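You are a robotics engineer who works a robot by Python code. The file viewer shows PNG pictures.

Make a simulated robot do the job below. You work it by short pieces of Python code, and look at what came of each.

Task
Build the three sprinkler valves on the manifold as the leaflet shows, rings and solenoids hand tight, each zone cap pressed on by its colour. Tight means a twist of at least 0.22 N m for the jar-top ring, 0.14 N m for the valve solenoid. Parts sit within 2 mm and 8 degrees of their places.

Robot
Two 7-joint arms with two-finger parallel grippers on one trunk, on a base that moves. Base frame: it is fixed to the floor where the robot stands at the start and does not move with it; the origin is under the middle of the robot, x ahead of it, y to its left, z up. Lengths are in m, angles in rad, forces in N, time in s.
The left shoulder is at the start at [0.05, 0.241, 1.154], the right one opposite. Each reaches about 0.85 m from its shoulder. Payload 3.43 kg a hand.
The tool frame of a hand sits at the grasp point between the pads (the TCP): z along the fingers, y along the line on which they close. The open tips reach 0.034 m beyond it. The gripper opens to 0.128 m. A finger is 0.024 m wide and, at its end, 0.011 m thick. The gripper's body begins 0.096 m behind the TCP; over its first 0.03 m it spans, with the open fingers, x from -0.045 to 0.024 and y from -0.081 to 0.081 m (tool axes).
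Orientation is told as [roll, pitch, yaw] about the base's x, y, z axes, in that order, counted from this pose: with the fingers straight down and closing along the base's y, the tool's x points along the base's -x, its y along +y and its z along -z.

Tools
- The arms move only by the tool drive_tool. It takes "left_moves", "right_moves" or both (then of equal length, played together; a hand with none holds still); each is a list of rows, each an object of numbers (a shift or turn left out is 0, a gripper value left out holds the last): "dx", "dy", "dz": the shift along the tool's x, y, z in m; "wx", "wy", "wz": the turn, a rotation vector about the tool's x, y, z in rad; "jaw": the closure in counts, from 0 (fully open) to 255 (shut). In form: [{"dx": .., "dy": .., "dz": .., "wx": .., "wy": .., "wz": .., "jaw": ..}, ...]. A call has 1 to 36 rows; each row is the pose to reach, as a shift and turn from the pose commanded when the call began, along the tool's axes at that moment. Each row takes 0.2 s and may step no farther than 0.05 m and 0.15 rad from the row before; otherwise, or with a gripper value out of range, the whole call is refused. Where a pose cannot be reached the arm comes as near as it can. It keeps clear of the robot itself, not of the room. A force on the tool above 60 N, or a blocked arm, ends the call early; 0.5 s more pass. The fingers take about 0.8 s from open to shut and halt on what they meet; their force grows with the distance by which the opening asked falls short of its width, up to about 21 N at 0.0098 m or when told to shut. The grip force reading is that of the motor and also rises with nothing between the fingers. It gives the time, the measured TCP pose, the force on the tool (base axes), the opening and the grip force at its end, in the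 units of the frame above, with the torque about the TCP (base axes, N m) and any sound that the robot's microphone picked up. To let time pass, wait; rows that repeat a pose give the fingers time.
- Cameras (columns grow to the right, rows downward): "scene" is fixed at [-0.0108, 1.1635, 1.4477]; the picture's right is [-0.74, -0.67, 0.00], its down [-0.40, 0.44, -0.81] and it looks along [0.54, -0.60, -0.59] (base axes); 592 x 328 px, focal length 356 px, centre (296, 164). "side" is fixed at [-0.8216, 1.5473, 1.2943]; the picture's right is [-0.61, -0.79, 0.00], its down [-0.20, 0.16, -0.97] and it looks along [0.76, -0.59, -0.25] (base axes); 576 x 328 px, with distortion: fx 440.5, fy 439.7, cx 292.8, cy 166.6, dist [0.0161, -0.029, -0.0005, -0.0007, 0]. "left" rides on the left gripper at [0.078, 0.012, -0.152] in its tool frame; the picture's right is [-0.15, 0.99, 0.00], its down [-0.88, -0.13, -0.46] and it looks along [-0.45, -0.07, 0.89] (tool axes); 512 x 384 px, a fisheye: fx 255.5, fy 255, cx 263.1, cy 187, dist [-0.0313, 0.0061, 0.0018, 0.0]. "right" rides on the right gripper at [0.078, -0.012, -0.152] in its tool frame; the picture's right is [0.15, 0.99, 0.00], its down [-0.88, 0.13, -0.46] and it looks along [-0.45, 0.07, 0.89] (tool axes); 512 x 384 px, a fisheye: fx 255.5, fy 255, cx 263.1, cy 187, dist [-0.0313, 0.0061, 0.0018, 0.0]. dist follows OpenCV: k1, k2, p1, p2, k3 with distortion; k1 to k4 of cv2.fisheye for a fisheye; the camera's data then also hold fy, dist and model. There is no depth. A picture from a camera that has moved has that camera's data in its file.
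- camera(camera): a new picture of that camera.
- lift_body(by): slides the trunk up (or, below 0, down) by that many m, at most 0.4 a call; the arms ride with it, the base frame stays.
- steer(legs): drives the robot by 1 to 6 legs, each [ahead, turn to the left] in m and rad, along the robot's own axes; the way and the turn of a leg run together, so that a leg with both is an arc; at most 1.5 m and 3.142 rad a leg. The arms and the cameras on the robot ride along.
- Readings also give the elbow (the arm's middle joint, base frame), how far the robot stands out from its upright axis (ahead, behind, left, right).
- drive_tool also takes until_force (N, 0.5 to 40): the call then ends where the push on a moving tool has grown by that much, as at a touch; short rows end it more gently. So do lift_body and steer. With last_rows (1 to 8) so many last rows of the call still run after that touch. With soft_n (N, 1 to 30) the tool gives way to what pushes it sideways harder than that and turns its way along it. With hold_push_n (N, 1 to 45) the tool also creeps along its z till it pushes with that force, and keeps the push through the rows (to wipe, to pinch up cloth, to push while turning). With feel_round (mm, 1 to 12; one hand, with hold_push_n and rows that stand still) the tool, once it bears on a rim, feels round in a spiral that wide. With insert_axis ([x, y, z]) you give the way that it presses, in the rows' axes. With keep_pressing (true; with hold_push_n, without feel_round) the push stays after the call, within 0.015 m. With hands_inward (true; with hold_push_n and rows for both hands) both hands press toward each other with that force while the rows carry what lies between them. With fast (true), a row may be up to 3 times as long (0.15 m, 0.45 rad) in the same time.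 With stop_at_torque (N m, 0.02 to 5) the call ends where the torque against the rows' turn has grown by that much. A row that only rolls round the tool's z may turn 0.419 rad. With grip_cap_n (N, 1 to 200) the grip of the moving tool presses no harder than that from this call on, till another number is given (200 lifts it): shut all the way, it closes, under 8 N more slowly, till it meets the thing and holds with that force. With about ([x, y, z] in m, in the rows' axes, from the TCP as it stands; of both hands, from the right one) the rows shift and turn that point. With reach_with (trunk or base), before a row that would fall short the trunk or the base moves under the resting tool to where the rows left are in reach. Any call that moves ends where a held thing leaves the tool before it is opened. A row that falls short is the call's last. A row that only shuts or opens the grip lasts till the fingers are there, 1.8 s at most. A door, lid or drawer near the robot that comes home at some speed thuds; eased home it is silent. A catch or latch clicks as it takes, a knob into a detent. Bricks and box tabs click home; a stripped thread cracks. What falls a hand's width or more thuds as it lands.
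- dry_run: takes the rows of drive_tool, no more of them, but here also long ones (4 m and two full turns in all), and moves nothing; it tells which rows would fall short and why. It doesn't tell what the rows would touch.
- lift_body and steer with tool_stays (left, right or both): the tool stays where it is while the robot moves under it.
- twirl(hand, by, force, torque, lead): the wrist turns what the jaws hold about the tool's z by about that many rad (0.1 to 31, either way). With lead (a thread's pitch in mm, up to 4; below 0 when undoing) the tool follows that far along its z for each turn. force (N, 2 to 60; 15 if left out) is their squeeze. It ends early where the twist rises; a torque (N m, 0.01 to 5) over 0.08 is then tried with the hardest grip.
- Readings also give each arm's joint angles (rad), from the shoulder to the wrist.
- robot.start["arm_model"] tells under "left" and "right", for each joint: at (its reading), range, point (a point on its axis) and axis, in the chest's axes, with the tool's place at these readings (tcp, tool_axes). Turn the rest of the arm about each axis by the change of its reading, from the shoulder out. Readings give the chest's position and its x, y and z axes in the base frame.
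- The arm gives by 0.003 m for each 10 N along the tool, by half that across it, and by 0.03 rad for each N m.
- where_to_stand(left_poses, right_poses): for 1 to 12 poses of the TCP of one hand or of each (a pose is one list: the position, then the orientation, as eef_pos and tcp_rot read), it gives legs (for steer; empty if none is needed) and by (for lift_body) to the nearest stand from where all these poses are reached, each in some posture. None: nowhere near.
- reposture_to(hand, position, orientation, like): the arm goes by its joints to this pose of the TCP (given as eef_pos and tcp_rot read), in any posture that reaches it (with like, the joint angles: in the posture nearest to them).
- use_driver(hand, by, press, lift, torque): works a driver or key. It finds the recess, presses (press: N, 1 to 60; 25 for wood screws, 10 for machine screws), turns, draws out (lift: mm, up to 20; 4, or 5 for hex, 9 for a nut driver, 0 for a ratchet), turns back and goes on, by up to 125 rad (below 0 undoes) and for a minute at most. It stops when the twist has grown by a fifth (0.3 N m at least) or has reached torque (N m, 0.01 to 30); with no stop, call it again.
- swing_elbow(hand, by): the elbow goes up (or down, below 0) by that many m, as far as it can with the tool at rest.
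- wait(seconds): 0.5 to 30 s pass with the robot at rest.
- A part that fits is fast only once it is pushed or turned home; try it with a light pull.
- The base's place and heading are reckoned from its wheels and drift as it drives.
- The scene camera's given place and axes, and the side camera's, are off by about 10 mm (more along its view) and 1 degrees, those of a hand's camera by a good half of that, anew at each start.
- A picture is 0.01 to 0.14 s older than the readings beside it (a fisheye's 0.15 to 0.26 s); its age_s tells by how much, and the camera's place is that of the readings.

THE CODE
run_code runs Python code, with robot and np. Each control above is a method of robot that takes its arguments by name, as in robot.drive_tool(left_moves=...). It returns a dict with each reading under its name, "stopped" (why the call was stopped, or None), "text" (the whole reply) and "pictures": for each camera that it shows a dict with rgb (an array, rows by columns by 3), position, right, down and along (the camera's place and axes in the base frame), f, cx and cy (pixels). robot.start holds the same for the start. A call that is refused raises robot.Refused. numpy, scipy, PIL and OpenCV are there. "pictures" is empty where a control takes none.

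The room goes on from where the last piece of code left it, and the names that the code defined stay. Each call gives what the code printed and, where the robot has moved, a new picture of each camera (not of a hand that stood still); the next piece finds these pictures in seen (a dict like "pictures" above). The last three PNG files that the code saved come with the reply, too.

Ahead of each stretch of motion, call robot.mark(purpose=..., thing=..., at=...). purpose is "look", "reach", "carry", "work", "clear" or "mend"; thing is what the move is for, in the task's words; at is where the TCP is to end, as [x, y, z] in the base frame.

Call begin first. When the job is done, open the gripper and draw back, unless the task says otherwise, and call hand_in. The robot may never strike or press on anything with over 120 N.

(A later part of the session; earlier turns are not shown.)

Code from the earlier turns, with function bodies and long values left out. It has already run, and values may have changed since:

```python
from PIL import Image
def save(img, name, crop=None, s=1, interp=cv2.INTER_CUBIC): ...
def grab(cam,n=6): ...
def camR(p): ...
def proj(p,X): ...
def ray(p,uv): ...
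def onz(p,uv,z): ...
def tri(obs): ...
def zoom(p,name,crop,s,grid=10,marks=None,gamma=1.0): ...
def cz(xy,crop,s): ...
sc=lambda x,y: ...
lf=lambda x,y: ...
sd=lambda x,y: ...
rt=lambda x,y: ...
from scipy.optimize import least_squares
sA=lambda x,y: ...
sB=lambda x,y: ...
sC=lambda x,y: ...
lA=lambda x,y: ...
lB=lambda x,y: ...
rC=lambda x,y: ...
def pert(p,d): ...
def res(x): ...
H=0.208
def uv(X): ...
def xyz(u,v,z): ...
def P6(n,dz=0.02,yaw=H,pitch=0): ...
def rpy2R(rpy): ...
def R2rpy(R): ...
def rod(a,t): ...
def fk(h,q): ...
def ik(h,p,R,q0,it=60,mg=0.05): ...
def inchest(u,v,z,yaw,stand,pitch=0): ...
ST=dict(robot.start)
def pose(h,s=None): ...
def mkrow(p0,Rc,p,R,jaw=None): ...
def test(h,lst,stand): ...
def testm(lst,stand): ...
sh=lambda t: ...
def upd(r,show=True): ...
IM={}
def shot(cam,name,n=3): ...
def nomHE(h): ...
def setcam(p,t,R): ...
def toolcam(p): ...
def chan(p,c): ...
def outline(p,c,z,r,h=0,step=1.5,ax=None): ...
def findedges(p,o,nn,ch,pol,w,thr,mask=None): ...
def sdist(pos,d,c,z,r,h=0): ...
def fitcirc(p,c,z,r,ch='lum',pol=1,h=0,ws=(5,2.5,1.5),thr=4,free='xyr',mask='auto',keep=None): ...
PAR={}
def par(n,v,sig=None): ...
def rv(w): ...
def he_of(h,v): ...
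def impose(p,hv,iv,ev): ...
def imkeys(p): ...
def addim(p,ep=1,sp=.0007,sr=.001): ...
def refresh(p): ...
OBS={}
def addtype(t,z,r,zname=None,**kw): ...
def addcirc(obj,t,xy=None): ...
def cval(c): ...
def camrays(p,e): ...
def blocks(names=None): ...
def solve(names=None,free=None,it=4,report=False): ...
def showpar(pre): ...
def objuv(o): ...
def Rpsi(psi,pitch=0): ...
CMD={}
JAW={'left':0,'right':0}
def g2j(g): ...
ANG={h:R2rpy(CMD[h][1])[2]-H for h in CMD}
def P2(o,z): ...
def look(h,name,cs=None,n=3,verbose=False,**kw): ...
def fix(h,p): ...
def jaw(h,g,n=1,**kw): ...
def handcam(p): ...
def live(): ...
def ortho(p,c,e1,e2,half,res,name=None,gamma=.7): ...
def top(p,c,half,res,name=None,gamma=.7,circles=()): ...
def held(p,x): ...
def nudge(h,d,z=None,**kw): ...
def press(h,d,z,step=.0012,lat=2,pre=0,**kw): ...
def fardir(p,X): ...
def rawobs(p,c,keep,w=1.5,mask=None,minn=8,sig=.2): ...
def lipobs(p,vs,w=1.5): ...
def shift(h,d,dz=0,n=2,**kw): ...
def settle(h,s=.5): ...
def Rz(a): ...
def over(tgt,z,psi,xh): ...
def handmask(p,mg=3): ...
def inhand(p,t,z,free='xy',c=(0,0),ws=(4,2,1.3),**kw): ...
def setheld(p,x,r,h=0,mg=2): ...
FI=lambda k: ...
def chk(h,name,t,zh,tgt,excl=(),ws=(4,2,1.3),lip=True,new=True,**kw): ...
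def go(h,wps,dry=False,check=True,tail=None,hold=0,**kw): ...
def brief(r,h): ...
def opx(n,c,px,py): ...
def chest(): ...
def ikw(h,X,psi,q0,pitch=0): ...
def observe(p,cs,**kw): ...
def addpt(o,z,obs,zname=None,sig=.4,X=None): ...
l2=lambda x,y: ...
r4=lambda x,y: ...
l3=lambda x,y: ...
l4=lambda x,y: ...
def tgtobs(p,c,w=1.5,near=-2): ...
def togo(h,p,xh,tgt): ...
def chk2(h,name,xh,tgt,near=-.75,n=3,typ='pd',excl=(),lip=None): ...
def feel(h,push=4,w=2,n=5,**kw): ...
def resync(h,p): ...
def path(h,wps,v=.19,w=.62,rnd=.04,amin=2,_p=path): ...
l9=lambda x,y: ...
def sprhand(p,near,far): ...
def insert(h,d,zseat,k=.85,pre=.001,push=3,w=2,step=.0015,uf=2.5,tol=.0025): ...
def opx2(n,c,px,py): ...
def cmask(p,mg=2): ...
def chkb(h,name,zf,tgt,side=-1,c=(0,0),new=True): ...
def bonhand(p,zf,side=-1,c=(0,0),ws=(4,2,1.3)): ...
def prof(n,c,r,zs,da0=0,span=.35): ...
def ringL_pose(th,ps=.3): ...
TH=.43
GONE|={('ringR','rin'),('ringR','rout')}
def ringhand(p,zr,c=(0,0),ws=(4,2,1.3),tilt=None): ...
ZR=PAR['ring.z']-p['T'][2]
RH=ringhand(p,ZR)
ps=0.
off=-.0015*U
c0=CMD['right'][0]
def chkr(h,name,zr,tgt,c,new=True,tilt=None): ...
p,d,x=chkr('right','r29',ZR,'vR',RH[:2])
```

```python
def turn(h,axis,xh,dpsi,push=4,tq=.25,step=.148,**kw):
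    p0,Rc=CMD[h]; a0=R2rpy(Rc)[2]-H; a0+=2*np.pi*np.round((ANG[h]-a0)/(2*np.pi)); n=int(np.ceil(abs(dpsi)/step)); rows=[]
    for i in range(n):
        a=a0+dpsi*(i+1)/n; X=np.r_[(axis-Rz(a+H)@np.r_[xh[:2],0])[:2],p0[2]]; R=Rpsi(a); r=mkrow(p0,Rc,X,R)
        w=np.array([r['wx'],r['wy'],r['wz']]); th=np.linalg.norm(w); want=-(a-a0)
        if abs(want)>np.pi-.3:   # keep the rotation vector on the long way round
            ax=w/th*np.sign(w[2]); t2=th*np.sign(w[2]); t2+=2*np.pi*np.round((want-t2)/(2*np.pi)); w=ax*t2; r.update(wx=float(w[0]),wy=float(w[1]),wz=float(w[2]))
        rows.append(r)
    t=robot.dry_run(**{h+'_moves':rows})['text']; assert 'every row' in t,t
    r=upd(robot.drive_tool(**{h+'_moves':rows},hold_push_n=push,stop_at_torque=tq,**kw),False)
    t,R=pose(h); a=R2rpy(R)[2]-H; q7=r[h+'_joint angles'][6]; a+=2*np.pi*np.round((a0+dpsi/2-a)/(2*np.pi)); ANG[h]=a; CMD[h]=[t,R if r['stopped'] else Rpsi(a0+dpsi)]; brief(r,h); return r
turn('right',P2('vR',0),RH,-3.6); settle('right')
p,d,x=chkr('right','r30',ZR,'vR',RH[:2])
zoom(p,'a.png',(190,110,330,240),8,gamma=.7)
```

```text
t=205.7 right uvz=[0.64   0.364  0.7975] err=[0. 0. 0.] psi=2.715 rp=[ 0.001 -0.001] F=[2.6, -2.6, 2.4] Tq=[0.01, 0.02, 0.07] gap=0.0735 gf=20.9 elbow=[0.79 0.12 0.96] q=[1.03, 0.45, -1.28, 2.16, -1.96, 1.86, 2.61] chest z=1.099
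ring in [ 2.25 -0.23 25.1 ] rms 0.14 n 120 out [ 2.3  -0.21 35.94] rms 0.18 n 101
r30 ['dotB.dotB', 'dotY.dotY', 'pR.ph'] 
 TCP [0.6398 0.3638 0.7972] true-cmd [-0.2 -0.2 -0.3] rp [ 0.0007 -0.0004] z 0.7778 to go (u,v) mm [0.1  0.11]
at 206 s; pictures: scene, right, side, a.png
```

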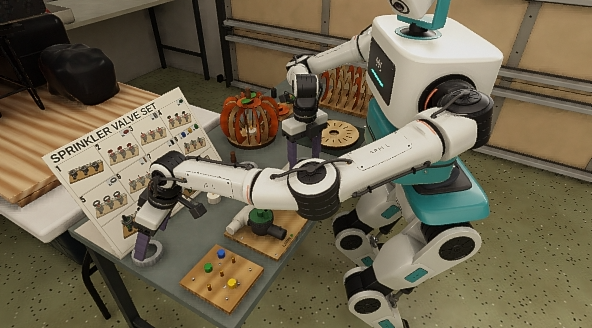

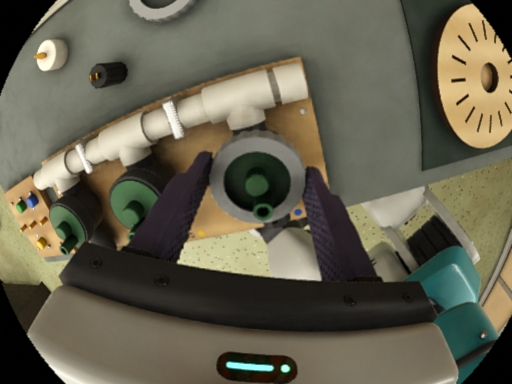

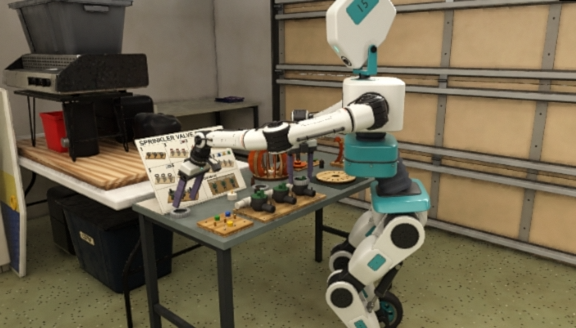

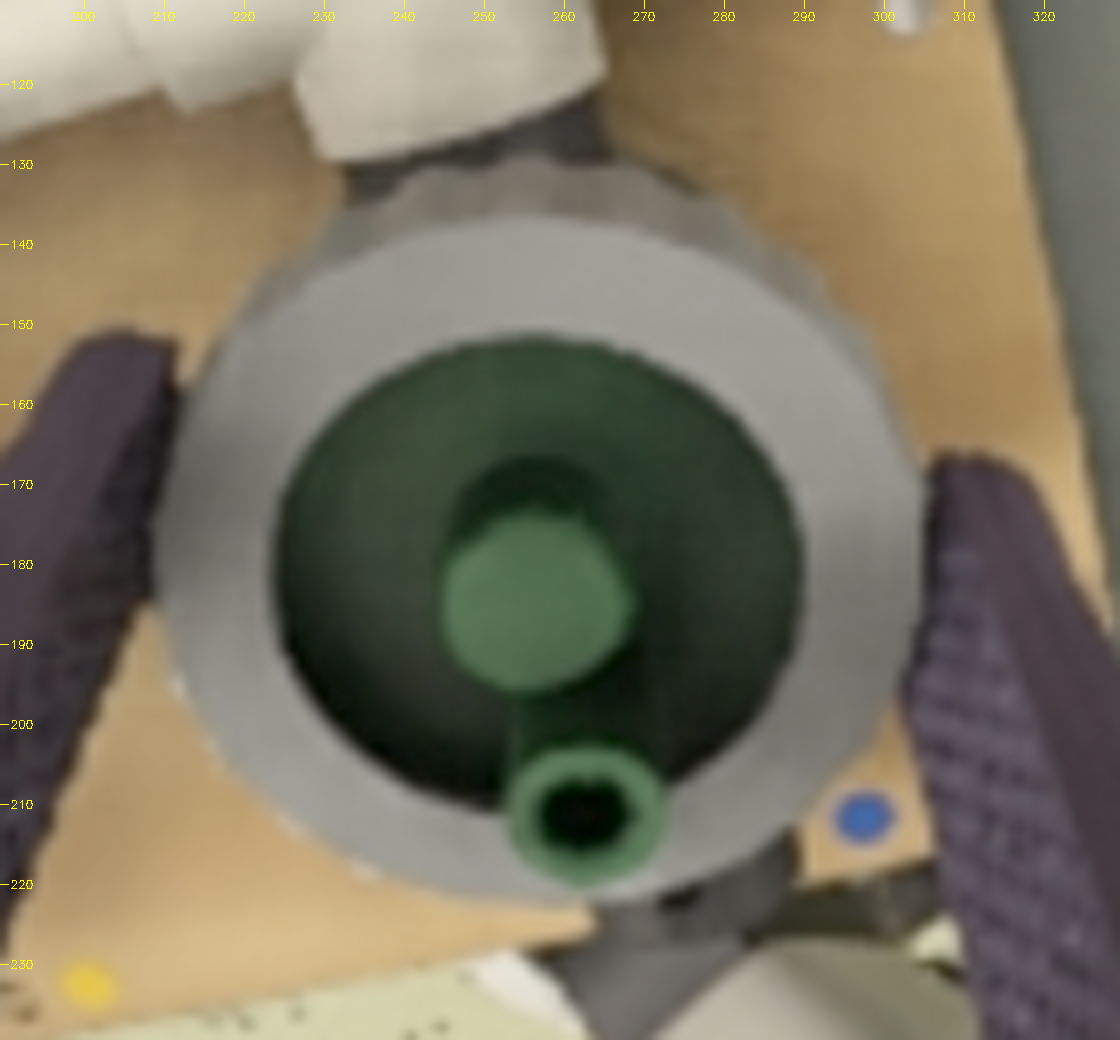

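```python
def rewind(h,X,psi,gap,step=.40):
    p0,Rc=CMD[h]; a0=ANG[h]; j=int(round(g2j(gap))); rows=[{'jaw':j}]
    r0=mkrow(p0,Rc,X,Rpsi(a0),j); rows.append(r0); n=int(np.ceil(abs(psi-a0)/step))
    r=upd(robot.drive_tool(**{h+'_moves':rows}),False)
    rows=[{'wz':float(-(psi-a0)*(i+1)/n)} for i in range(n)]
    r=upd(robot.drive_tool(**{h+'_moves':rows}),False); CMD[h]=[np.array(X),Rpsi(psi)]; ANG[h]=psi; JAW[h]=j; brief(r,h)
def twirl(h,by,lead,torque,force=15):
    r=upd(robot.twirl(hand=h,by=by,force=force,torque=torque,lead=lead),False); t,R=pose(h)
    a=R2rpy(R)[2]-H; q7=r[h+'_joint angles'][6]; ref=ANG[h]+(-1 if h=='right' else 1)*(q7-Q7[h]); a+=2*np.pi*np.round((ref-a)/(2*np.pi))
    ANG[h]=a; CMD[h]=[t,R]; JAW[h]=g2j(r[h+'_finger_gap']); brief(r,h); print({k:v for k,v in r.items() if k not in robot.start}); return r
Q7={}
resync('right',p)
rewind('right',P2('vR',p['T'][2]),0.,.083)
Q7['right']=ST['right_joint angles'][6]
r=twirl('right',22,3.5,.30)
```

```text
t=209.9 right uvz=[0.6362 0.3664 0.7961] err=[-1.8  1.4 -1.1] psi=0.001 rp=[ 0.003 -0.003] F=[0.0, -0.3, 0.0] Tq=[0.02, 0.02, -0.01] gap=0.0826 gf=0.1 elbow=[0.82 0.13 1.05] q=[1.4, 0.48, -1.64, 2.16, -1.79, 1.53, -0.85] chest z=1.0994
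t=267.7 right uvz=[0.6372 0.3649 0.7899] err=[0. 0. 0.] psi=-1.921 rp=[0.006 0.008] F=[-0.8, -0.6, 0.4] Tq=[0.02, 0.02, -0.02] gap=0.0922 gf=0.1 elbow=[0.8  0.12 0.98] q=[1.15, 0.47, -1.43, 2.16, -1.93, 1.73, 1.01] chest z=1.0994
    ['fingers rolled: 15.376', 'strokes: 7', 'stopped: the twist at the wrist rose to the torque asked for']
{'left_mean force': [-0.36, -0.11, -0.06], 'right_mean force': [-0.07, -0.09, -0.07], 'fingers rolled': 15.376, 'strokes': 7}
at 268 s; pictures: scene, right, side
```

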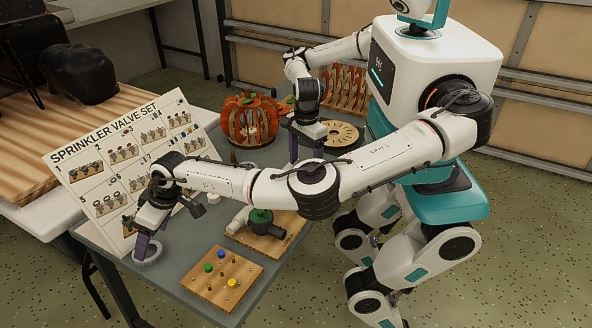

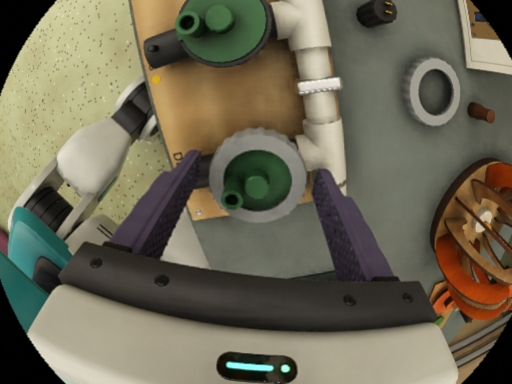

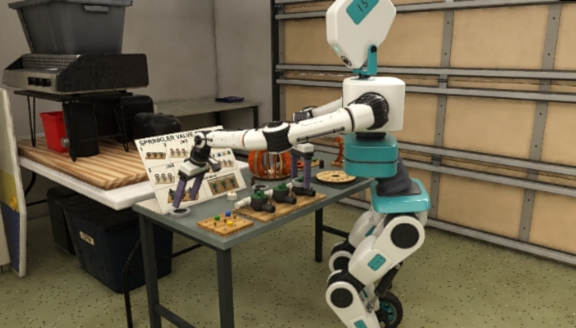

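```python
p=look('right','r31',cs=live(),n=3); solve(names=['r31'],free=FI); print(uv(p['T']),[k[1] for k in OBS if k[0]=='r31'])
def ringz(p,v_):
    m=cmask(p,1); out=[]
    for r_,pol in((.0252,-1),(.036,1)):
        x,e,rms=fitcirc(p,P2(v_,0),.770,r_,'lum',pol,0,ws=(3,1.5),thr=8,free='zr',mask=m); out.append(e); print('  z %.4f r %.4f rms %.2f n %d'%(x[2],x[3],rms,len(e)))
    return np.vstack(out)
e=ringz(p,'vR')
zoom(p,'a.png',(190,110,330,240),8,gamma=.7,marks=e)
```

```text
[0.6382 0.365  0.7884] [('dotY', 'dotY'), ('ringM', 'rin'), ('ringM', 'rout'), ('pR', 'ph'), ('pM', 'ph')]
  z 0.7707 r 0.0252 rms 0.20 n 120
  z 0.7705 r 0.0359 rms 0.24 n 125
at 268 s; pictures: a.png
```

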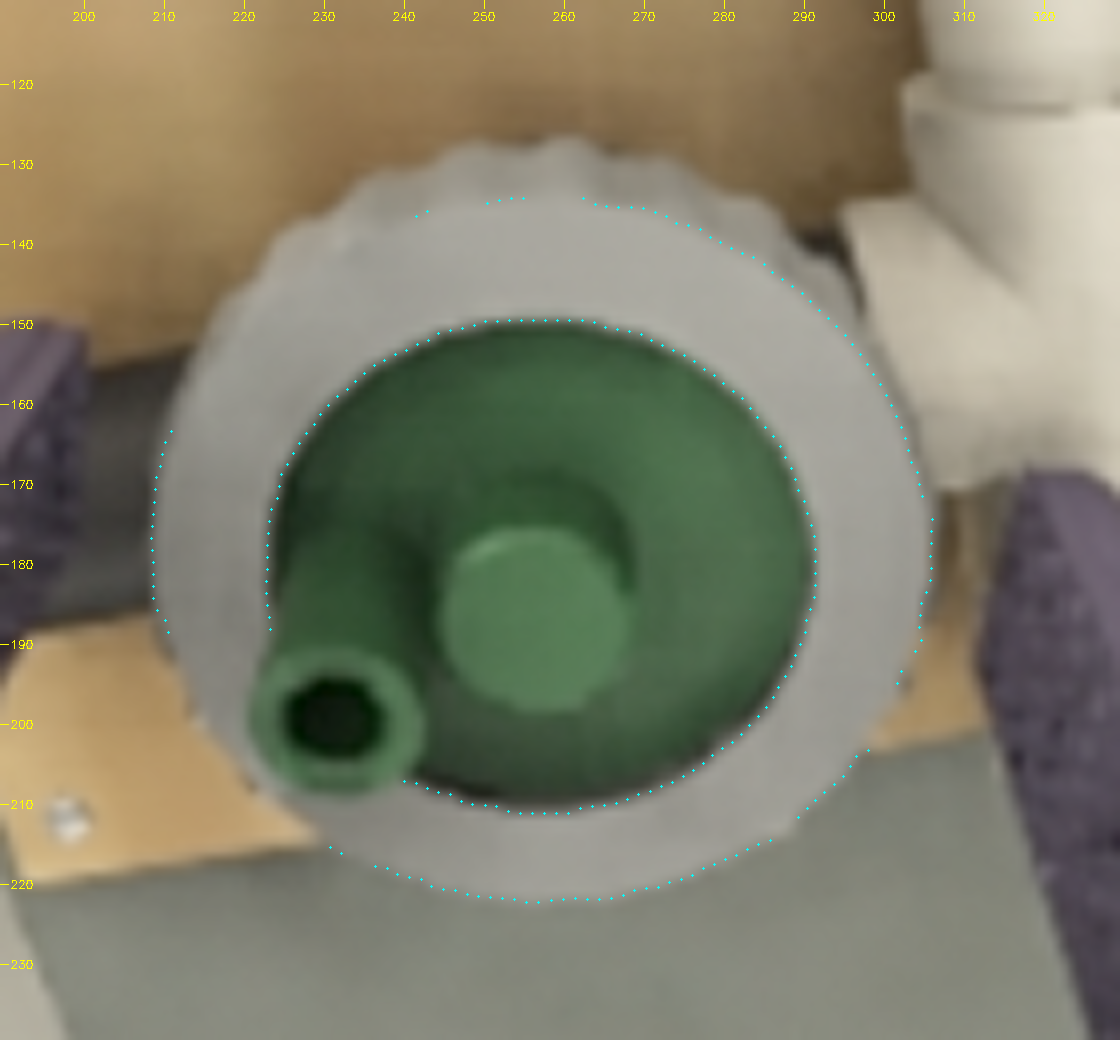

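```python
addtype('tin',.7706,.0252,'tring.z',ch='lum',pol=-1,h=0,thr=10); addcirc('vR','tin'); observe(p,[('vR','tin')],ws=(2,1.3)); solve(it=2)
resync('right',p)
robot.mark(purpose='clear',thing='jar-top ring',at=list(P2('vR',.84)))
robot.mark(purpose='reach',thing='jar-top ring',at=list(P2('ringM',.7357)))
c0=CMD['right'][0]
go('right',[(np.r_[c0[:2],.842],ANG['right'],None),(P2('ringM',.82),-.1,None),(P2('ringM',.7357),0,None)],rnd=.02,tail=(.016,4),hold=2)
p=look('right','r32',cs=live(),n=3); solve(names=['r32'],free=FI); print(uv(p['T']),[k[1] for k in OBS if k[0]=='r32'])
ZR=PAR['ring.z']-p['T'][2]; RH=ringhand(p,ZR); print(ZR)
```

```text
t=272.8 right uvz=[0.8323 0.4026 0.7354] err=[-0.3 -1.5 -0.3] psi=-0.003 rp=[-0.002  0.005] F=[0.1, -0.4, 0.6] Tq=[0.0, 0.0, 0.01] gap=0.0922 gf=0.1 elbow=[0.82 0.11 1.02] q=[1.29, 0.52, -1.56, 1.5, -1.8, 1.43, -1.56] chest z=1.0981
[0.8312 0.4037 0.7348] [('ringM', 'rin'), ('ringM', 'rout')]
ring in [ 1.49  0.51 25.26] rms 0.14 n 133 out [ 1.6   0.56 36.19] rms 0.24 n 180
-0.02093457966639456
at 273 s; pictures: scene, right, side
```

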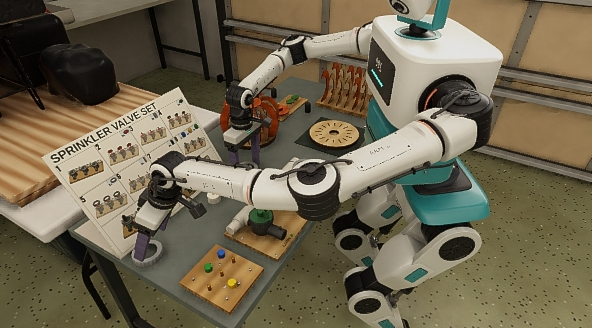

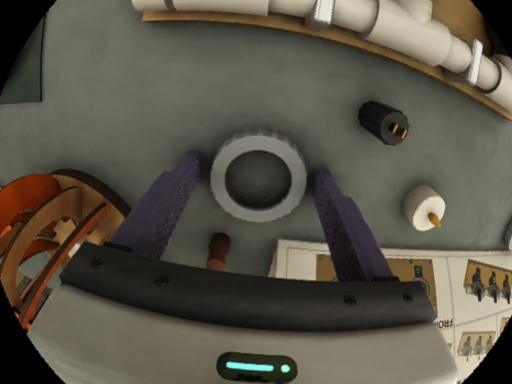

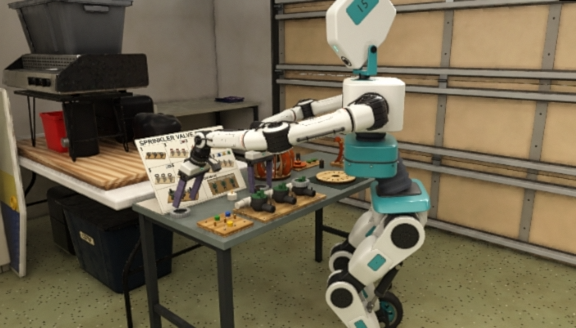

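```python
def grip(h,d,dz=0.,n=4):
    p0,Rc=CMD[h]; t=p0+np.r_[d[:2],dz]; rows=[mkrow(p0,Rc,t,Rc,JAW[h]),mkrow(p0,Rc,t,Rc,255)]
    r=upd(robot.drive_tool(**{h+'_moves':rows}),False); CMD[h][0]=t; JAW[h]=255; brief(r,h); return r
fix('right',p)
grip('right',P2('ringM',0)-held(p,[0,0,ZR]),.0003)
GONE|={('ringM','rin'),('ringM','rout')}
p=look('right','r33',cs=live(),n=3); solve(names=['r33'],free=FI); ZR=.5*(ZR-.0003+PAR['ring.z']-p['T'][2]); RH=ringhand(p,ZR); print(ZR)
ps=1.5
robot.mark(purpose='carry',thing='jar-top ring',at=list(over('vM',.80,ps,RH)))
c0=CMD['right'][0]
go('right',[(np.r_[c0[:2],.82],.15,None),(xyz(.76,.435,.846),.7,None),(over('vM',.846,ps,RH)+off,ps,None),(over('vM',.8085,ps,RH)+off,ps,None)],rnd=.015,tail=(.010,4))
settle('right')
p,d,x=chkr('right','r34',ZR,'vM',RH[:2])
```

```text
t=274.1 right uvz=[0.8339 0.4037 0.7354] err=[ 1.2 -0.5  0.3] psi=-0.003 rp=[ 0.002 -0.001] F=[0.5, -1.2, -0.4] Tq=[-0.01, 0.01, 0.03] gap=0.0732 gf=21.1 elbow=[0.82 0.11 1.02] q=[1.29, 0.53, -1.56, 1.5, -1.81, 1.42, -1.56] chest z=1.0981
ring in [-0.3  -0.05 25.2 ] rms 0.20 n 127 out [-0.21 -0.08 36.13] rms 0.22 n 143
-0.021522039835426388
t=278.1 right uvz=[0.6391 0.4839 0.8162] err=[2.  0.8 7.7] psi=1.497 rp=[ 0.007 -0.004] F=[0.5, -1.8, 12.2] Tq=[-0.13, 0.34, 0.03] gap=0.0733 gf=21.2 elbow=[0.79 0.22 1.06] q=[1.43, 0.16, -1.58, 1.71, -1.7, 1.55, -2.49] chest z=1.1014
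ring in [-0.05 -0.11 25.35] rms 0.19 n 131 out [ 0.04 -0.14 36.18] rms 0.23 n 128
r34 ['dotB.dotB', 'dotY.dotY', 'pR.ph', 'pM.ph', 'vR.tin'] 
 TCP [0.639  0.4826 0.8157] true-cmd [ 1.8 -0.5  7.2] rp [ 0.0118 -0.0032] z 0.7941 to go (u,v) mm [-0.14  0.13]
at 279 s; pictures: scene, right, side
```

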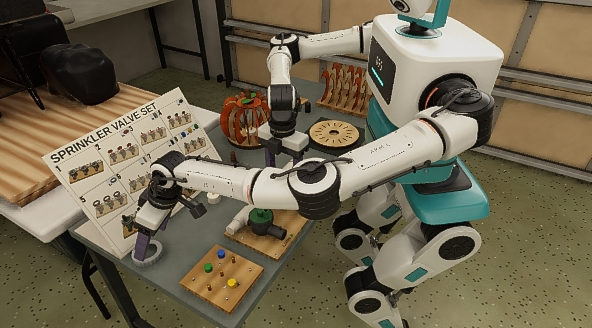

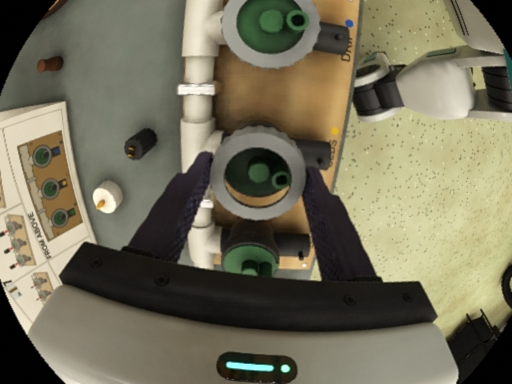

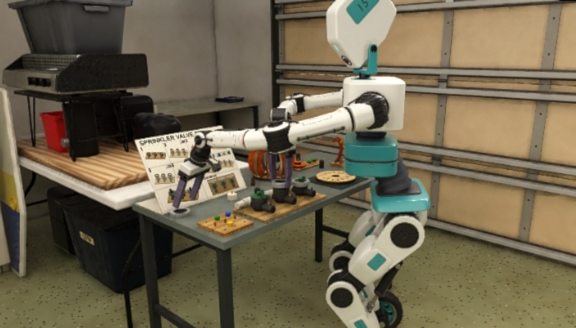

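```python
CMD['right'][0]=over('vM',.8085,ps,RH)+off
robot.mark(purpose='mend',thing='jar-top ring',at=list(over('vM',.8085,ps,RH)+2*off))
p0,Rc=CMD['right']; W=[p0+[0,0,.009],p0+[0,0,.009]+off*.8]
upd(robot.drive_tool(right_moves=[mkrow(p0,Rc,w,Rc) for w in W]),False); CMD['right'][0]=W[-1]
press('right',np.zeros(3),.8075,lat=1,pre=.001,step=.002,until_force=3); settle('right')
p,d,x=chkr('right','r35',ZR,'vM',RH[:2])
xp,e,rms=fitcirc(p,P2('pM',0),PAR['ph.z'],.0043,'lum',-1,0,ws=(2.5,1.3),free='xy',mask=None); print('port shift',uv(np.r_[xp[:2],0]-P2('pM',0))*1e3)
zoom(p,'a.png',(190,110,330,240),8,gamma=.7)
```

```text
t=280.9 right uvz=[0.6377 0.484  0.8076] err=[1.8 1.  0.1] psi=1.494 rp=[ 0.001 -0.002] F=[0.3, -1.4, 0.8] Tq=[0.0, 0.02, 0.02] gap=0.0732 gf=21.0 elbow=[0.79 0.22 1.06] q=[1.43, 0.15, -1.6, 1.71, -1.72, 1.54, -2.48] chest z=1.1005
ring in [-0.08 -0.02 25.31] rms 0.22 n 134 out [ 0.05 -0.08 36.18] rms 0.22 n 129
r35 ['dotB.dotB', 'dotY.dotY', 'pR.ph', 'pM.ph', 'vR.tin'] 
 TCP [0.638  0.4829 0.8088] true-cmd [ 2.1 -0.2  1.3] rp [ 0.0015 -0.0022] z 0.7873 to go (u,v) mm [ 0.67 -0.09]
port shift [-0.0816 -0.1631  0.    ]
at 281 s; pictures: scene, right, side, a.png
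```

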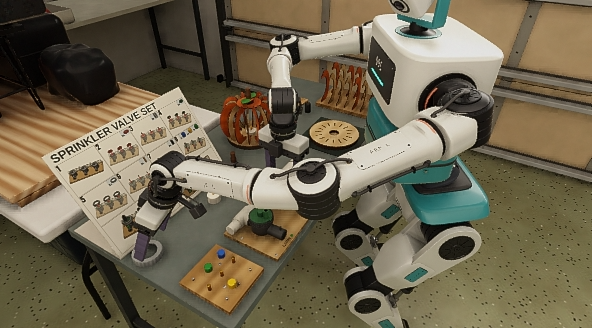

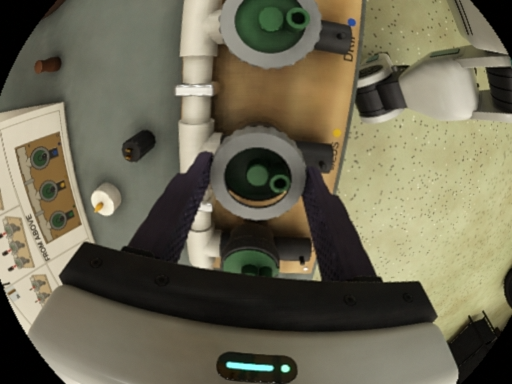

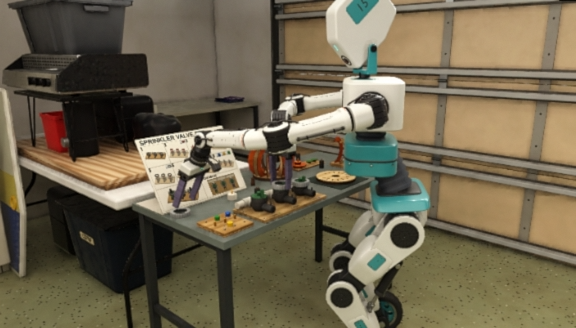

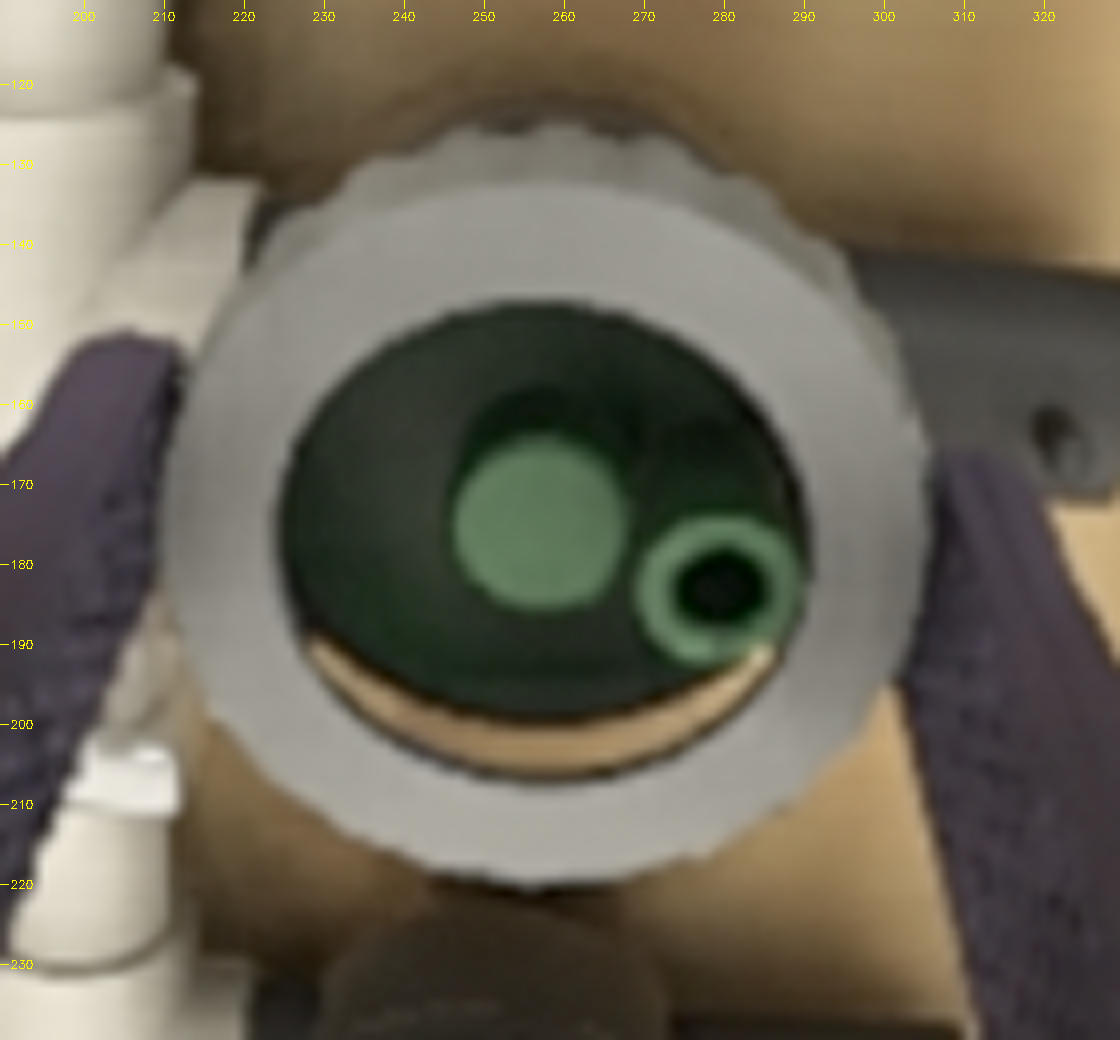

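```python
robot.mark(purpose='carry',thing='jar-top ring',at=list(over('vM',.801,ps,RH)))
press('right',d*.7,.796,lat=1,pre=.002,step=.0015,until_force=3); settle('right')
p,d,x=chkr('right','r36',ZR,'vM',RH[:2])
assert np.linalg.norm(d[:2])<.0012 and abs(held(p,x)[2]-.7798)<.0012
robot.mark(purpose='work',thing='jar-top ring',at=list(P2('vM',.792)))
turn('right',P2('vM',0),x,-5.1)
p,d,x=chkr('right','r37',ZR,'vM',RH[:2])
```

```text
t=283.5 right uvz=[0.6388 0.4827 0.7999] err=[ 0.4 -0.1  3.9] psi=1.494 rp=[-0.001 -0.002] F=[-0.4, 0.9, 0.7] Tq=[0.01, -0.09, -0.05] gap=0.0732 gf=20.5 elbow=[0.79 0.22 1.05] q=[1.42, 0.15, -1.61, 1.7, -1.73, 1.53, -2.48] chest z=1.1005
    ["stopped in row 8 (right hand): the force on the tool changed by as much as was asked; the commanded pose now lies on the row's line, as far along as the tool got"]
ring in [-0.12 -0.1  25.18] rms 0.18 n 122 out [ 0.06 -0.1  36.08] rms 0.23 n 130
r36 ['dotB.dotB', 'dotY.dotY', 'pR.ph', 'pM.ph', 'vR.tin'] 
 TCP [0.6386 0.4827 0.8006] true-cmd [ 0.1 -0.1  0.7] rp [ 0.0002 -0.0026] z 0.7791 to go (u,v) mm [-0.01  0.15]
t=291.4 right uvz=[0.6379 0.4833 0.7991] err=[0. 0. 0.] psi=2.682 rp=[-0.003 -0.003] F=[2.5, -2.6, 2.4] Tq=[-0.01, 0.05, 0.05] gap=0.0732 gf=21.0 elbow=[0.76 0.22 0.96] q=[1.07, 0.1, -1.26, 1.7, -2.05, 1.86, 2.5] chest z=1.1005
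ring in [-0.09 -0.09 25.23] rms 0.12 n 121 out [ 0.09 -0.15 36.11] rms 0.20 n 105
r37 ['pM.ph'] 
 TCP [0.6386 0.4815 0.7984] true-cmd [ 0.7 -1.7 -0.7] rp [-0.0023 -0.003 ] z 0.7769 to go (u,v) mm [-0.05  1.11]
at 291 s; pictures: scene, right, side
```

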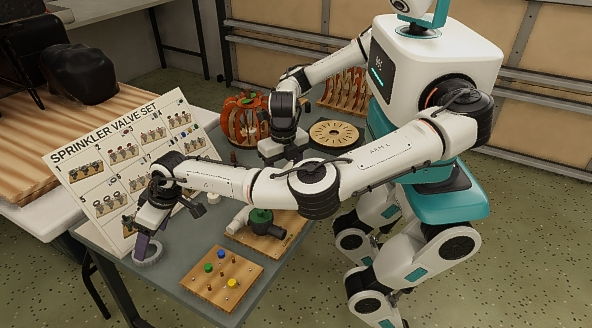

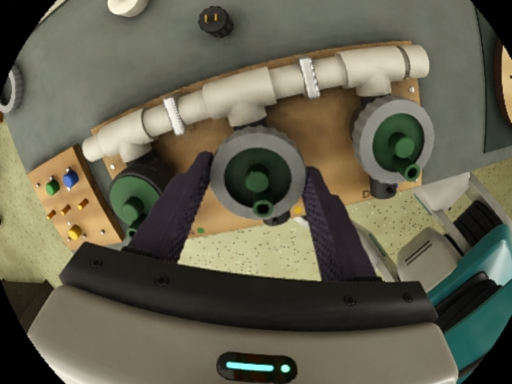

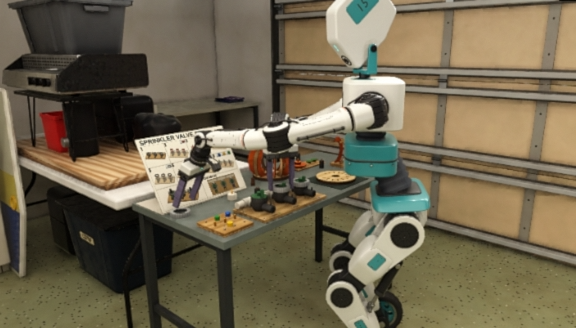

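```python
for k in [k for k in OBS if k[0]=='r37']: del OBS[k]
def stroke(h,gap,ang=5.1,dz=.0007,push=3,tq=.2,step=.40,back=None,dxy=None):
    back=ang if back is None else back
    j=int(round(g2j(gap))); n=int(np.ceil(back/step)); base={'dz':-dz}
    if dxy is not None:
        dd=CMD[h][1].T@np.r_[dxy[:2],dz]; base=dict(dx=float(dd[0]),dy=float(dd[1]),dz=float(dd[2]))
    rows=[{'jaw':j},dict(base,jaw=j)]+[dict(base,wz=float(-back*(i+1)/n),jaw=j) for i in range(n)]; rows.append(dict(rows[-1],jaw=255))
    r=upd(robot.drive_tool(**{h+'_moves':rows}),False); ANG[h]+=back; CMD[h]=[CMD[h][0]+[0,0,dz],Rpsi(ANG[h])]
    assert not r['stopped'],r['text']
    n=int(np.ceil(ang/step)); r=upd(robot.drive_tool(**{h+'_moves':[{'wz':float(ang*(i+1)/n)} for i in range(n)]},hold_push_n=push,stop_at_torque=tq),False)
    t,R=pose(h); a=R2rpy(R)[2]-H; a+=2*np.pi*np.round((ANG[h]-ang/2-a)/(2*np.pi)); ANG[h]=a if r['stopped'] else ANG[h]-ang; CMD[h]=[t,Rpsi(ANG[h])]; brief(r,h); return r
for i in range(2):
    r=stroke('right',.083)
    if r['stopped']: break
settle('right')
p=look('right','r38',cs=live(),n=3); solve(names=['r38'],free=FI); print(uv(p['T']),[k[1] for k in OBS if k[0]=='r38']); e=ringz(p,'vM')
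```

```text
t=300.1 right uvz=[0.6374 0.4828 0.7952] err=[0. 0. 0.] psi=2.679 rp=[0.003 0.001] F=[1.8, -1.1, 0.2] Tq=[-0.18, -0.19, 0.06] gap=0.0732 gf=21.2 elbow=[0.77 0.22 0.99] q=[1.2, 0.13, -1.4, 1.7, -1.92, 1.73, 2.56] chest z=1.0989
t=308.5 right uvz=[0.638  0.4839 0.7926] err=[0. 0. 0.] psi=2.686 rp=[0.001 0.002] F=[5.0, -1.1, 2.3] Tq=[-0.01, 0.02, 0.03] gap=0.0732 gf=20.6 elbow=[0.77 0.22 0.99] q=[1.22, 0.14, -1.43, 1.7, -1.9, 1.7, 2.56] chest z=1.0989
[0.6387 0.4823 0.7928] [('dotG', 'dotG'), ('pR', 'ph'), ('pM', 'ph'), ('vR', 'tin')]
  z 0.7721 r 0.0252 rms 0.38 n 118
  z 0.7727 r 0.0360 rms 0.27 n 82
at 309 s; pictures: scene, right, side
```

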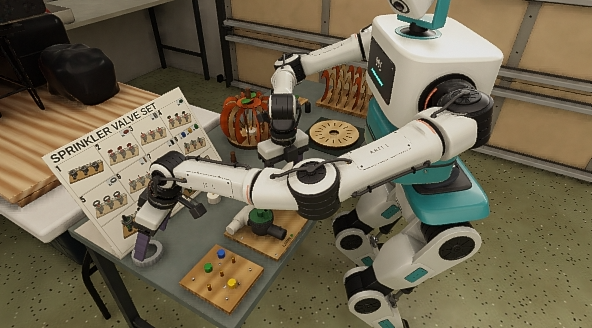

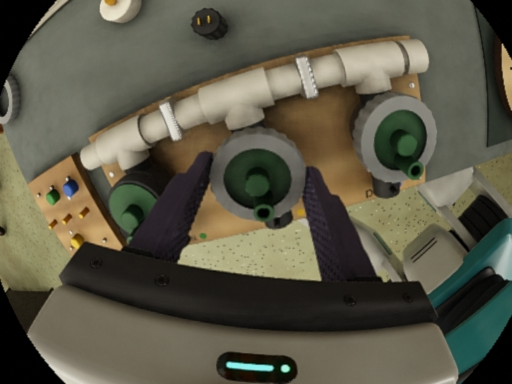

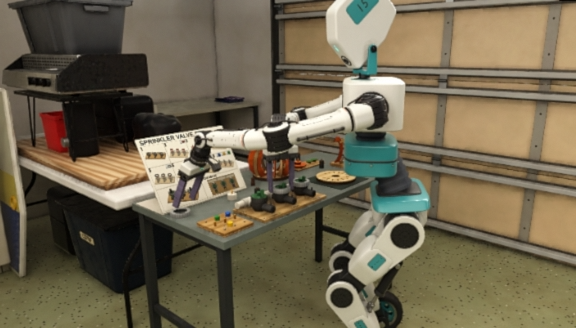

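```python
Q7['right']=ST['right_joint angles'][6]
r=twirl('right',8,3.0,.32)
p=look('right','r39',cs=live(),n=3); solve(names=['r39'],free=FI); print(uv(p['T']),[k[1] for k in OBS if k[0]=='r39'],ANG); e=ringz(p,'vM')
```

```text
t=340.1 right uvz=[0.6376 0.4823 0.791 ] err=[0. 0. 0.] psi=-0.842 rp=[0.001 0.012] F=[0.3, -0.1, 0.5] Tq=[0.03, 0.0, -0.01] gap=0.0914 gf=0.1 elbow=[0.79 0.22 1.04] q=[1.4, 0.16, -1.62, 1.71, -1.75, 1.5, -0.15] chest z=1.0989
    ['fingers rolled: 3.368', 'strokes: 4', 'stopped: the twist at the wrist rose to the torque asked for']
{'left_mean force': [-0.08, 0.11, -0.25], 'right_mean force': [-0.32, -0.16, -0.05], 'fingers rolled': 3.368, 'strokes': 4}
[0.6387 0.4826 0.7909] [('dotB', 'dotB'), ('dotY', 'dotY'), ('dotG', 'dotG'), ('pM', 'ph'), ('pL', 'ph')] {'left': np.float64(0.3), 'right': np.float64(-0.8419999999999999)}
  z 0.7708 r 0.0252 rms 0.24 n 135
  z 0.7709 r 0.0360 rms 0.34 n 88
at 340 s; pictures: scene, right, side
```

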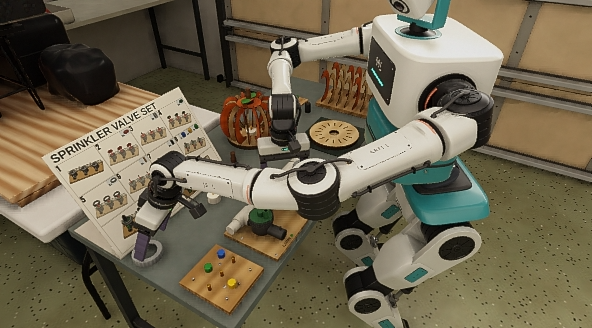

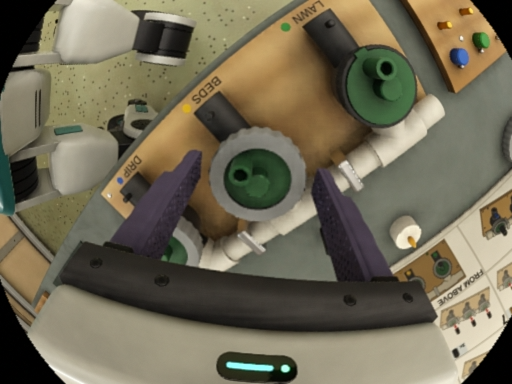

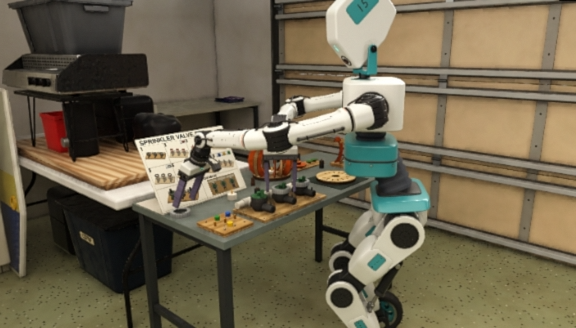

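```python
addcirc('vM','tin'); observe(p,[('vM','tin')],ws=(2,1.3)); resync('right',p)
X,e=tri([(IM['r32'],(390.5,128.5)),(IM['r34'],(133,150)),(IM['l11'],(398,138))]); print(uv(X),e)
a=zoom(IM['r32'],None,(350,92,420,152),8,gamma=.6); b=zoom(IM['r23'],None,(372,148,442,208),8,gamma=.6); c=zoom(IM['r12'],None,(132,133,202,193),8,gamma=.6); d_=zoom(IM['r38'],None,(173,0,243,60),8,gamma=.6)
Image.fromarray(np.vstack([np.hstack([a,b]),np.hstack([c,d_])])).save('a.png')
```

```text
[0.7698 0.4849 0.7339] [[1.4, -0.7], [0.4, -1.5], [1.1, -0.6]]
at 340 s; pictures: a.png
```

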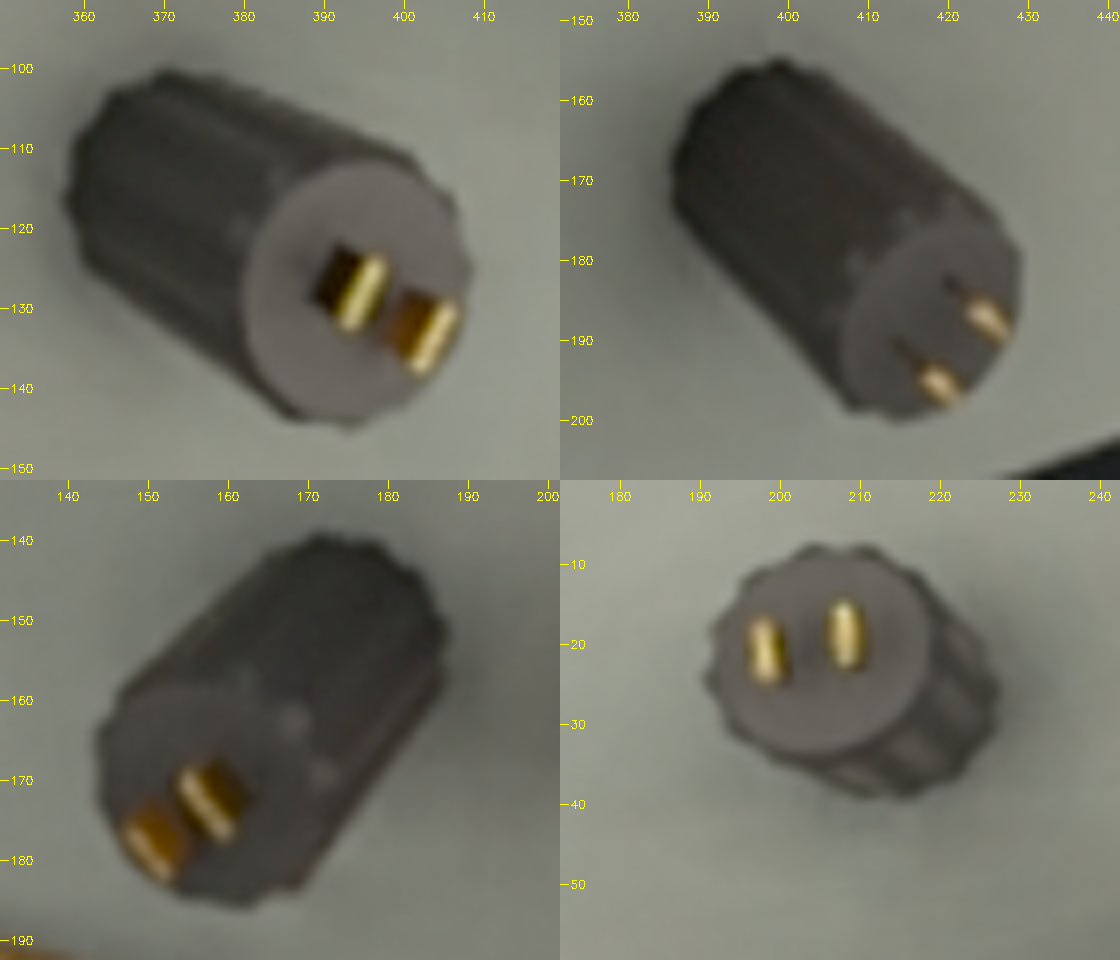

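```python
def fitsol(obs,c,z=.736,r=.012,zb=.698):
    x=np.r_[c[:2],z,r,zb]
    for w in(5,3,1.5):
        D=[]
        for n in obs:
            q=IM[n]; o,nn=outline(q,x[:2],x[2],x[3],x[2]-x[4]); e,nn=findedges(q,o,nn,'lum',-1,w,8,handmask(q)); 
            if len(e)>5: D.append((q,ray(q,e),np.linalg.norm(np.r_[x[:3]]-q['position'])/255))
        f=lambda y:np.r_[np.concatenate([sdist(q['position'],d,y[:2],y[2],y[3],y[2]-y[4])/s for q,d,s in D]),(y[4]-zb)/.0005]
        s=least_squares(f,x,loss='cauchy',f_scale=.5,x_scale=1e-3); x=s.x
    print(uv(x[:3]),'r %.4f zb %.4f'%(x[3],x[4]),'rms',1.48*np.median(np.abs(s.fun)),len(s.fun)); return x
S1=fitsol(['r32','r34','r35','r38','l11','l10','r4','l14'],xyz(.77,.487,0))
S2=fitsol(['r12','r17','r2'],xyz(.851,-.052,0))
S3=fitsol(['r17','r21','r23','r2'],xyz(1.047,-.102,0))
for n,S in(('sol1',S1),('sol2',S2),('sol3',S3)): par(n+'.x',S[0]); par(n+'.y',S[1])
c0=CMD['right'][0]
go('right',[(np.r_[c0[:2],.845],ANG['right'],None),(xyz(.80,.08,.86),-.5,.04),(P2('sol3',.83),-.3,.04),(P2('sol3',.752),-.3,.04)],rnd=.03,dry=True);
```

```text
[0.769  0.485  0.7348] r 0.0124 zb 0.6977 rms 0.2512294645108546 556
[ 0.8526 -0.0563  0.7338] r 0.0125 zb 0.6971 rms 0.5003540638263058 227
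[ 1.0488 -0.101   0.7356] r 0.0124 zb 0.6978 rms 0.2111875461034799 253
25 every row is in reach
at 340 s; pictures: scene, side
```

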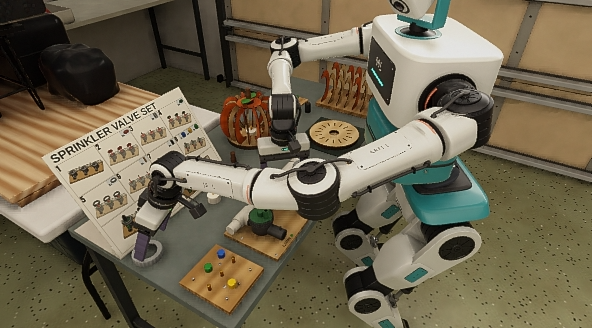

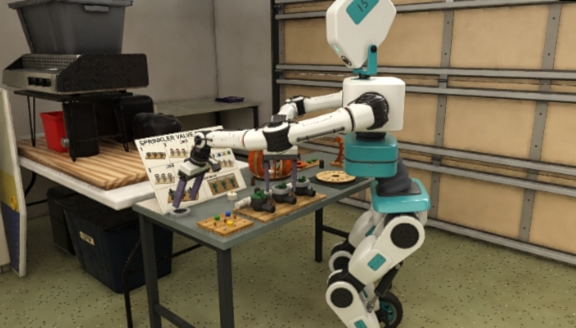

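```python
robot.mark(purpose='clear',thing='jar-top ring',at=list(P2('vM',.845)))
robot.mark(purpose='reach',thing='valve solenoid',at=list(P2('sol3',.80)))
go('right',[(np.r_[c0[:2],.845],ANG['right'],.091),(xyz(.80,.08,.86),-.55,.04),(P2('sol3',.84),-.4,.04),(P2('sol3',.80),-.4,.04)],rnd=.03)
p=look('left','l22',cs=live(),n=3); solve(it=2); print(uv(p['T']),uv(CMD['left'][0]),R2rpy(p['RT']),objuv('ringL'),[k[1] for k in OBS if k[0]=='l22'])
ZT=.6985; XL,RL=ringL_pose(TH)
robot.mark(purpose='reach',thing='jar-top ring',at=list(XL))
go('left',[(XL,(.3,-TH),.086)],v=.07)
jaw('left',None)
GONE|={('ringL','rin'),('ringL','rout')}
p=look('left','l23',cs=live(),n=3); print(uv(p['T']),R2rpy(p['RT']))
pit=R2rpy(p['RT'])[1]; ZR=PAR['ring.z']-p['T'][2]; RH=ringhand(p,ZR,c=(.011,0),tilt=pit); print(ZR)
zoom(p,'a.png',(200,115,340,245),8,gamma=.7,marks=p['he'])
```

```text
t=345.4 right uvz=[ 1.0488 -0.1007  0.7995] err=[ 0.   0.3 -0.5] psi=-0.403 rp=[-0.001  0.003] F=[-0.6, -0.6, -0.9] Tq=[-0.05, -0.03, -0.04] gap=0.0406 gf=0.0 elbow=[ 0.75 -0.13  1.08] q=[1.29, 1.36, -1.45, 0.93, -1.53, 1.42, -2.58] chest z=1.1024
[0.8185 0.7944 0.781 ] [0.8188 0.7962 0.7819] [-0.0003 -0.4274  0.5067] [0.8494 0.8059] [('ringL', 'rin'), ('ringL', 'rout')]
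t=346.8 left uvz=[0.8388 0.8016 0.7377] err=[ 0.1 -1.   0.3] psi=0.298 rp=[ 0.    -0.427] F=[0.7, -0.4, 1.1] Tq=[-0.01, 0.0, -0.01] gap=0.0865 gf=0.1 elbow=[0.47 0.67 1.01] q=[1.27, 0.21, -1.39, 0.53, 1.31, -0.95, 0.03] chest z=1.1024
t=347.9 left uvz=[0.8386 0.802  0.7377] err=[-0.1 -0.6  0.3] psi=0.298 rp=[ 0.    -0.427] F=[0.0, 0.2, -0.1] Tq=[0.02, 0.01, 0.01] gap=0.0738 gf=20.9 elbow=[0.47 0.67 1.02] q=[1.27, 0.21, -1.39, 0.53, 1.31, -0.95, 0.03] chest z=1.1024
[0.8385 0.8009 0.7373] [ 0.     -0.4268  0.5059]
ring in [12.82 -0.08 25.15] rms 0.14 n 112 out [12.77 -0.03 35.97] rms 0.20 n 105
-0.02282702333797193
at 348 s; pictures: scene, right, left, side, a.png
```

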